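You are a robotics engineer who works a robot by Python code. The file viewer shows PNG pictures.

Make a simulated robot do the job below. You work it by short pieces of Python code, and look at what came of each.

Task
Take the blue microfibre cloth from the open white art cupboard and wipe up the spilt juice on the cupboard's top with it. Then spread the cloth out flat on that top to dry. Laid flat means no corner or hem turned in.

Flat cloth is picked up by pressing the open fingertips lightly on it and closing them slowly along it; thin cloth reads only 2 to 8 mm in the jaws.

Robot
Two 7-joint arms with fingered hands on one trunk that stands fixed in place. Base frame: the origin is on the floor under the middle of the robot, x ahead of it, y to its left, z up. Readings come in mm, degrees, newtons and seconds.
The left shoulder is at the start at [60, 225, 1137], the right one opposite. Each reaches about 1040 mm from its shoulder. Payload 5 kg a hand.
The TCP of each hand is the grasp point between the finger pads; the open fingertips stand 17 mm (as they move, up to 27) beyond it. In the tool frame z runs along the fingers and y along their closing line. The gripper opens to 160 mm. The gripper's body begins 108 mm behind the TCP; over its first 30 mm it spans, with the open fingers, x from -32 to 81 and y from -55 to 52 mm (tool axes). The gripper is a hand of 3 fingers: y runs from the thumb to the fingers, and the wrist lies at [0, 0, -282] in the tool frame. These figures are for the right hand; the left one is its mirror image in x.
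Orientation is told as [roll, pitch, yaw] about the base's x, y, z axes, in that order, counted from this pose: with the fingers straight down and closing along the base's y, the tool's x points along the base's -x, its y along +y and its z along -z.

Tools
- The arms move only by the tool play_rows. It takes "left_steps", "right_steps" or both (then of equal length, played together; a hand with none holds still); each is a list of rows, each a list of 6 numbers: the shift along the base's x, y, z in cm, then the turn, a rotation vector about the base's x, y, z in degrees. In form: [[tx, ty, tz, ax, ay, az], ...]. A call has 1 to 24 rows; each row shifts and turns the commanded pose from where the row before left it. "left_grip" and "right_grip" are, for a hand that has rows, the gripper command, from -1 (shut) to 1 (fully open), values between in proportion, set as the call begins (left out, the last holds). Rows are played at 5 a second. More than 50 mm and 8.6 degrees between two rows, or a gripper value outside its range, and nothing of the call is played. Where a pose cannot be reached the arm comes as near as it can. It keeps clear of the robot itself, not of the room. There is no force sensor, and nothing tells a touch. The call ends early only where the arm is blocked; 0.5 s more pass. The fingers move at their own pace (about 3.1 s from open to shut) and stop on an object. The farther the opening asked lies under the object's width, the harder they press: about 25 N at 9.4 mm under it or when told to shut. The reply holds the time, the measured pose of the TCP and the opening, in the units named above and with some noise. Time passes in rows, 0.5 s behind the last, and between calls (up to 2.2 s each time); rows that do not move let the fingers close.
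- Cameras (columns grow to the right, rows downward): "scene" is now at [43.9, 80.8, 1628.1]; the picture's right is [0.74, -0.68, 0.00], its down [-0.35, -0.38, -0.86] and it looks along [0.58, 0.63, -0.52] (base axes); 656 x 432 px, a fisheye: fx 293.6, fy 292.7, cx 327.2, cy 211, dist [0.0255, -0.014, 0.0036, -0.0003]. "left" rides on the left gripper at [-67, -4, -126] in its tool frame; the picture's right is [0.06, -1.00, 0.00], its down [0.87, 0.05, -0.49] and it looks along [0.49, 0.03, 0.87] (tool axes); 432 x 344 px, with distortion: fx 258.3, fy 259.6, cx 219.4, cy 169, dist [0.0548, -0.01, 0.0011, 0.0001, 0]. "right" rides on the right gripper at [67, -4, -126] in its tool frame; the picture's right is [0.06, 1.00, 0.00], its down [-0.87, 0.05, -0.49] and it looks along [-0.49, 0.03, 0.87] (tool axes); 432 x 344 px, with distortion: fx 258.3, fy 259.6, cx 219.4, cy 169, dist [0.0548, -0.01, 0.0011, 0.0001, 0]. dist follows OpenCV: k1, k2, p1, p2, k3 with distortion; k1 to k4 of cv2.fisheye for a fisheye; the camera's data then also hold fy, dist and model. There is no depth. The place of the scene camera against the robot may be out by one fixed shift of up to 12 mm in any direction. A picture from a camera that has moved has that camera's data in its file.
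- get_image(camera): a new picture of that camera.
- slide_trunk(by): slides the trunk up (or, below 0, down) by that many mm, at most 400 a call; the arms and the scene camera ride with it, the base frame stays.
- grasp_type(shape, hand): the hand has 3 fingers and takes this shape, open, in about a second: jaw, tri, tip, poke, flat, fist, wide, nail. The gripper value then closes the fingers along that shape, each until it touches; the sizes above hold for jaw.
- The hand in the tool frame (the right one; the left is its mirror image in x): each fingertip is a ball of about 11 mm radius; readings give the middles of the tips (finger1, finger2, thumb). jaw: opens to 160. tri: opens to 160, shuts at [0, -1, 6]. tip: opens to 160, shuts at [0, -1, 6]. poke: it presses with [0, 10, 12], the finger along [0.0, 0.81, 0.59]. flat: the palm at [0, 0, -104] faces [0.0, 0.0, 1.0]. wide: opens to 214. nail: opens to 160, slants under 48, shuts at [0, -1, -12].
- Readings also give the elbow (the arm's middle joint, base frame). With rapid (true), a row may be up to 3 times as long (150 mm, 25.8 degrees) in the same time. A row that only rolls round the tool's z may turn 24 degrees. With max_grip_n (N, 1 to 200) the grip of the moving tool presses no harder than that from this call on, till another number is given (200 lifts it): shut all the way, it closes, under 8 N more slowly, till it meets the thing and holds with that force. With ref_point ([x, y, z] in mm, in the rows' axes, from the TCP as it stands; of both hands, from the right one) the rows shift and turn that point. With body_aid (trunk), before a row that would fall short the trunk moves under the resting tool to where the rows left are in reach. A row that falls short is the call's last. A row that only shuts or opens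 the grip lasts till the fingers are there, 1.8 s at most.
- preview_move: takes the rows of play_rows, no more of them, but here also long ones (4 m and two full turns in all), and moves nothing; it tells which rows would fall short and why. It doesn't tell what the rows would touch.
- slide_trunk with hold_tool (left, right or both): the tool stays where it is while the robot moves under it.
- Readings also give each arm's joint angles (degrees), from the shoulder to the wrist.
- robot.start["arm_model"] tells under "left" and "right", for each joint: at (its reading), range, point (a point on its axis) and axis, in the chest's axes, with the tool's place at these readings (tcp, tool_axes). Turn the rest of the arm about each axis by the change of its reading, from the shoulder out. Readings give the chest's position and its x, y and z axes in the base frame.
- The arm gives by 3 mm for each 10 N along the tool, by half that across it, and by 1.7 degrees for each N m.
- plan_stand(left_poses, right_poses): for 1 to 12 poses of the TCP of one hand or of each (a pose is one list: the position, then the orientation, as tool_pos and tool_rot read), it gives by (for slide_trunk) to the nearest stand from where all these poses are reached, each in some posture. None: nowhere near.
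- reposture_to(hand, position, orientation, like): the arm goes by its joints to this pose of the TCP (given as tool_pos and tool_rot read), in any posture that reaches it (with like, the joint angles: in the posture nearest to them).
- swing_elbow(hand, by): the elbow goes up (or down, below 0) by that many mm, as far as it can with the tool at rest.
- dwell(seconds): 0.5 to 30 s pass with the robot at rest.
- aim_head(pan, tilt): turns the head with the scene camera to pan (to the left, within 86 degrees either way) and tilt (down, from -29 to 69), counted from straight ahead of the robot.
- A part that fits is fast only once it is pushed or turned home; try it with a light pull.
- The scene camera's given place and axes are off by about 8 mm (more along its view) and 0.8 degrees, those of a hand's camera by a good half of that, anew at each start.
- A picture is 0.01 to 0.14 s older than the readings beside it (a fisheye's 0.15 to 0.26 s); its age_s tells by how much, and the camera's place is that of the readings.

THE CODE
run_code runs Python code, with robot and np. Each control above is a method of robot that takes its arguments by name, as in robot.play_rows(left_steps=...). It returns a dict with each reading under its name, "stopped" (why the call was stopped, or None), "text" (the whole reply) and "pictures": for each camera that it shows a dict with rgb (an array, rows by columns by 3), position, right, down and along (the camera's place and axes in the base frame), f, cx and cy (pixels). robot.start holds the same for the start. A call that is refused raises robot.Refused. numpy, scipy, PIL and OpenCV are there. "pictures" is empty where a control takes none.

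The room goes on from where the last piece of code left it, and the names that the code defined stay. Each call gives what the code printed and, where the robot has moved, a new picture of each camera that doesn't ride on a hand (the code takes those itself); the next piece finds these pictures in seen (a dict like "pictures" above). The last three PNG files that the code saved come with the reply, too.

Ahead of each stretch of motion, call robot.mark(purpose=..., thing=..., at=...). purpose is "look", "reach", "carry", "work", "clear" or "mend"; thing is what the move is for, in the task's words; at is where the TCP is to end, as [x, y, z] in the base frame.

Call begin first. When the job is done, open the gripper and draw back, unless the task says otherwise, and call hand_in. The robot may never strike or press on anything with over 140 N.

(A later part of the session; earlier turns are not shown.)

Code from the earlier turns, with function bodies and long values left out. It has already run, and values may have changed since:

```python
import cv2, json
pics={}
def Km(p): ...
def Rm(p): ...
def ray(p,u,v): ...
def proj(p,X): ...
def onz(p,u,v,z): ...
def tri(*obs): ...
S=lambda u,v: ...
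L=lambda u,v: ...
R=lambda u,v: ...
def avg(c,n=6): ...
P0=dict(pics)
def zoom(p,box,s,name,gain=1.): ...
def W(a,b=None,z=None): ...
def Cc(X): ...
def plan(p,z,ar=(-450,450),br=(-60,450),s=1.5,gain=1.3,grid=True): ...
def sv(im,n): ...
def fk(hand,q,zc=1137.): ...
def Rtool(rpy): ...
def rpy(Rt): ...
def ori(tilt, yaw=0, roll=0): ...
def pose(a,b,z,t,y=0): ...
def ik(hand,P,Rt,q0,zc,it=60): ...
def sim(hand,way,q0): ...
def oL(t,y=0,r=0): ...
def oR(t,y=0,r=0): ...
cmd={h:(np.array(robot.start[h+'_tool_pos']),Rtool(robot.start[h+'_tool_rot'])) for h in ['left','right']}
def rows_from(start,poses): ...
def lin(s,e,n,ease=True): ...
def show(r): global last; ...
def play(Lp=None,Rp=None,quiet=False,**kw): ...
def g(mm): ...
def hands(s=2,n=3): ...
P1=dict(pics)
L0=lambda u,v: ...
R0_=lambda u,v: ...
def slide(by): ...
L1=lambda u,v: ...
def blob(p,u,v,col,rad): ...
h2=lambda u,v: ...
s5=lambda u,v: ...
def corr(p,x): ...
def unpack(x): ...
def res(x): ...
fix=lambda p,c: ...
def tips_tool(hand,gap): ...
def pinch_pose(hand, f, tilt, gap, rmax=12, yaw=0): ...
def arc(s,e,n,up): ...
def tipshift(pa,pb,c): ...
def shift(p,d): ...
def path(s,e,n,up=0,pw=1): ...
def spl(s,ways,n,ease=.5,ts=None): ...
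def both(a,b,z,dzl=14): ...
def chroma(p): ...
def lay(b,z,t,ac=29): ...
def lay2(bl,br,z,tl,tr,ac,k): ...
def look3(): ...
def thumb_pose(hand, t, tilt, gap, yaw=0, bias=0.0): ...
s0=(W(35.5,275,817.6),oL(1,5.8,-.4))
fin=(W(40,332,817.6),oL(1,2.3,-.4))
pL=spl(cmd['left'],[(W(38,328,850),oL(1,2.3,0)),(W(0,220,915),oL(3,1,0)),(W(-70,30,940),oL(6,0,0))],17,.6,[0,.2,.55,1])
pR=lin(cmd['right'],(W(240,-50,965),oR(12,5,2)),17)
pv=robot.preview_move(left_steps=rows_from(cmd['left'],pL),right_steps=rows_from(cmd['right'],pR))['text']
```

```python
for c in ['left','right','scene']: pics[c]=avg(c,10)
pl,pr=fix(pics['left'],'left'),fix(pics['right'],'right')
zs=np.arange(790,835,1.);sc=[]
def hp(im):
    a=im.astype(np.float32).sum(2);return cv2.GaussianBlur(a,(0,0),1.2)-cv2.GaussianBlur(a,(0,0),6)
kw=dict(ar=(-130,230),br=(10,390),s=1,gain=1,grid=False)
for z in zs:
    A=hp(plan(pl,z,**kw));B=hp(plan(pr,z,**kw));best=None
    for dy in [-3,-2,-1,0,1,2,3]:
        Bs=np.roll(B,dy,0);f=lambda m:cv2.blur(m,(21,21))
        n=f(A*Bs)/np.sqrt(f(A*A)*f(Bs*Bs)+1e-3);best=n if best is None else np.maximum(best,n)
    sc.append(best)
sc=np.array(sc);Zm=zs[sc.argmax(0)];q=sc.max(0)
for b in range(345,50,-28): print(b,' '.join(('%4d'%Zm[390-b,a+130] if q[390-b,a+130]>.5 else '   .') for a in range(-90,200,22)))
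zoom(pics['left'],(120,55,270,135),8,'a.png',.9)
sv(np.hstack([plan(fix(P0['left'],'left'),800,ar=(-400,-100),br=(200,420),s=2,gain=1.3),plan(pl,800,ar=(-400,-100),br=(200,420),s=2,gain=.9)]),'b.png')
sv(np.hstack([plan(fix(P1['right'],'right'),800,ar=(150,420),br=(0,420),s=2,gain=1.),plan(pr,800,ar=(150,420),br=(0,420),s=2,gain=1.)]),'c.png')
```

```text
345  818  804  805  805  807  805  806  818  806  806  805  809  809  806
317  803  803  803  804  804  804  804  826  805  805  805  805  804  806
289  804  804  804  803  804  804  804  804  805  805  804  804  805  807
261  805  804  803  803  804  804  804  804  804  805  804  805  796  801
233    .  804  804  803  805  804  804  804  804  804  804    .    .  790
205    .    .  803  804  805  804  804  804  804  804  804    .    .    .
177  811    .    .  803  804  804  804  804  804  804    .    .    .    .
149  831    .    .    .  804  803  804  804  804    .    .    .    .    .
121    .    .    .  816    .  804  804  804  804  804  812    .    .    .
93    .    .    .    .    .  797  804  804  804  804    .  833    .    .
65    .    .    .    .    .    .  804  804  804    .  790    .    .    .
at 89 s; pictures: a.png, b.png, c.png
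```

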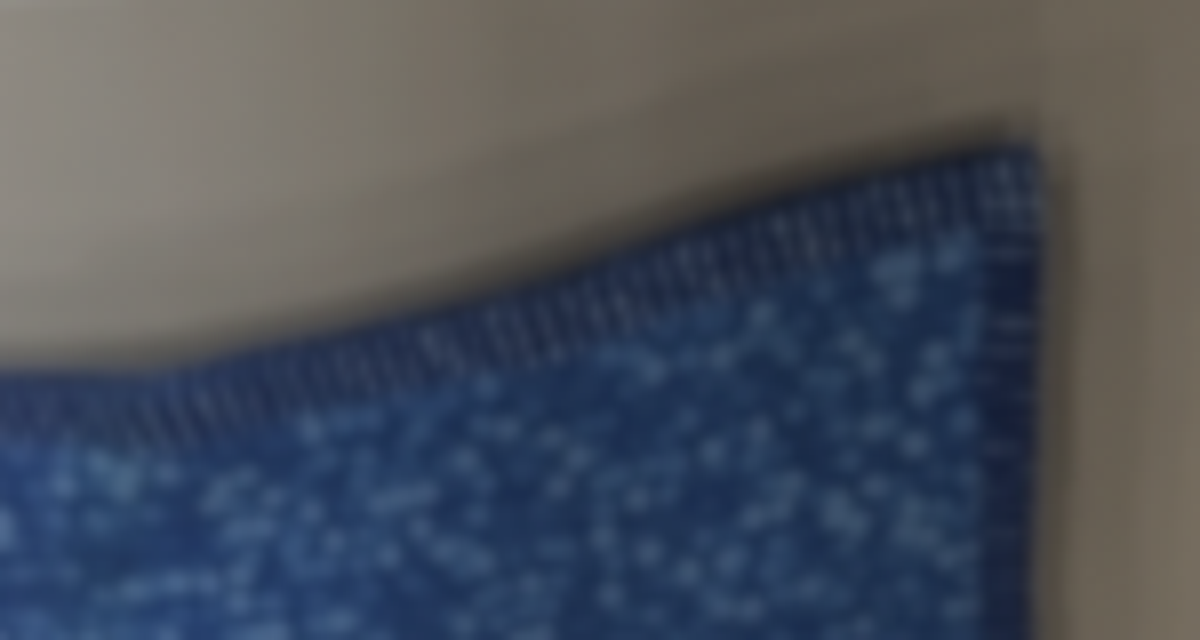

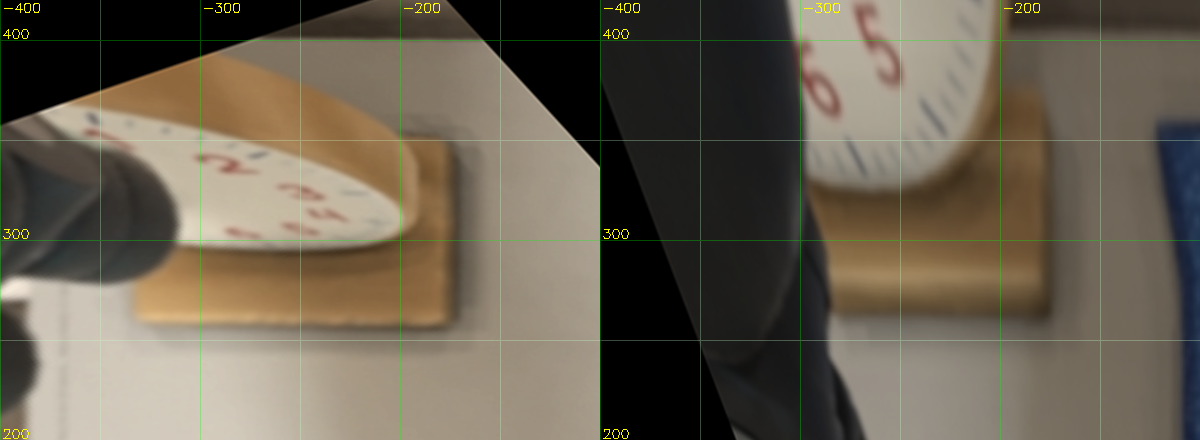

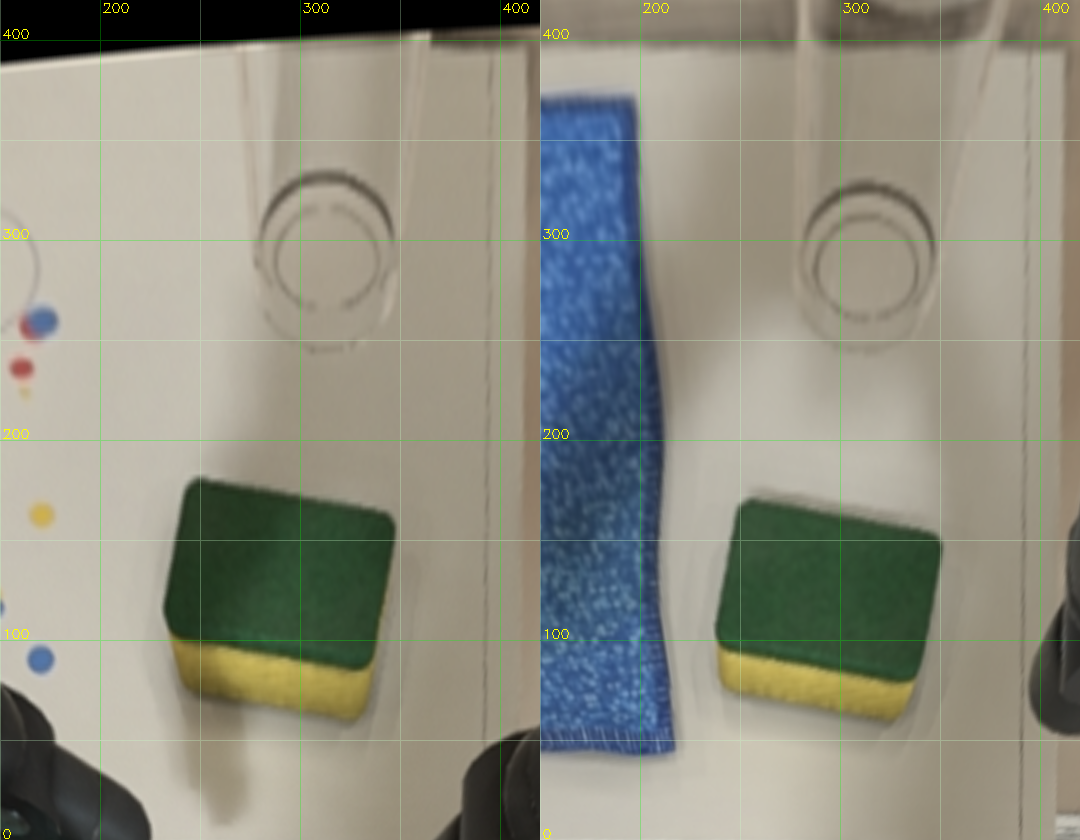

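Request:
hand_in()

```text
Handed in.
```

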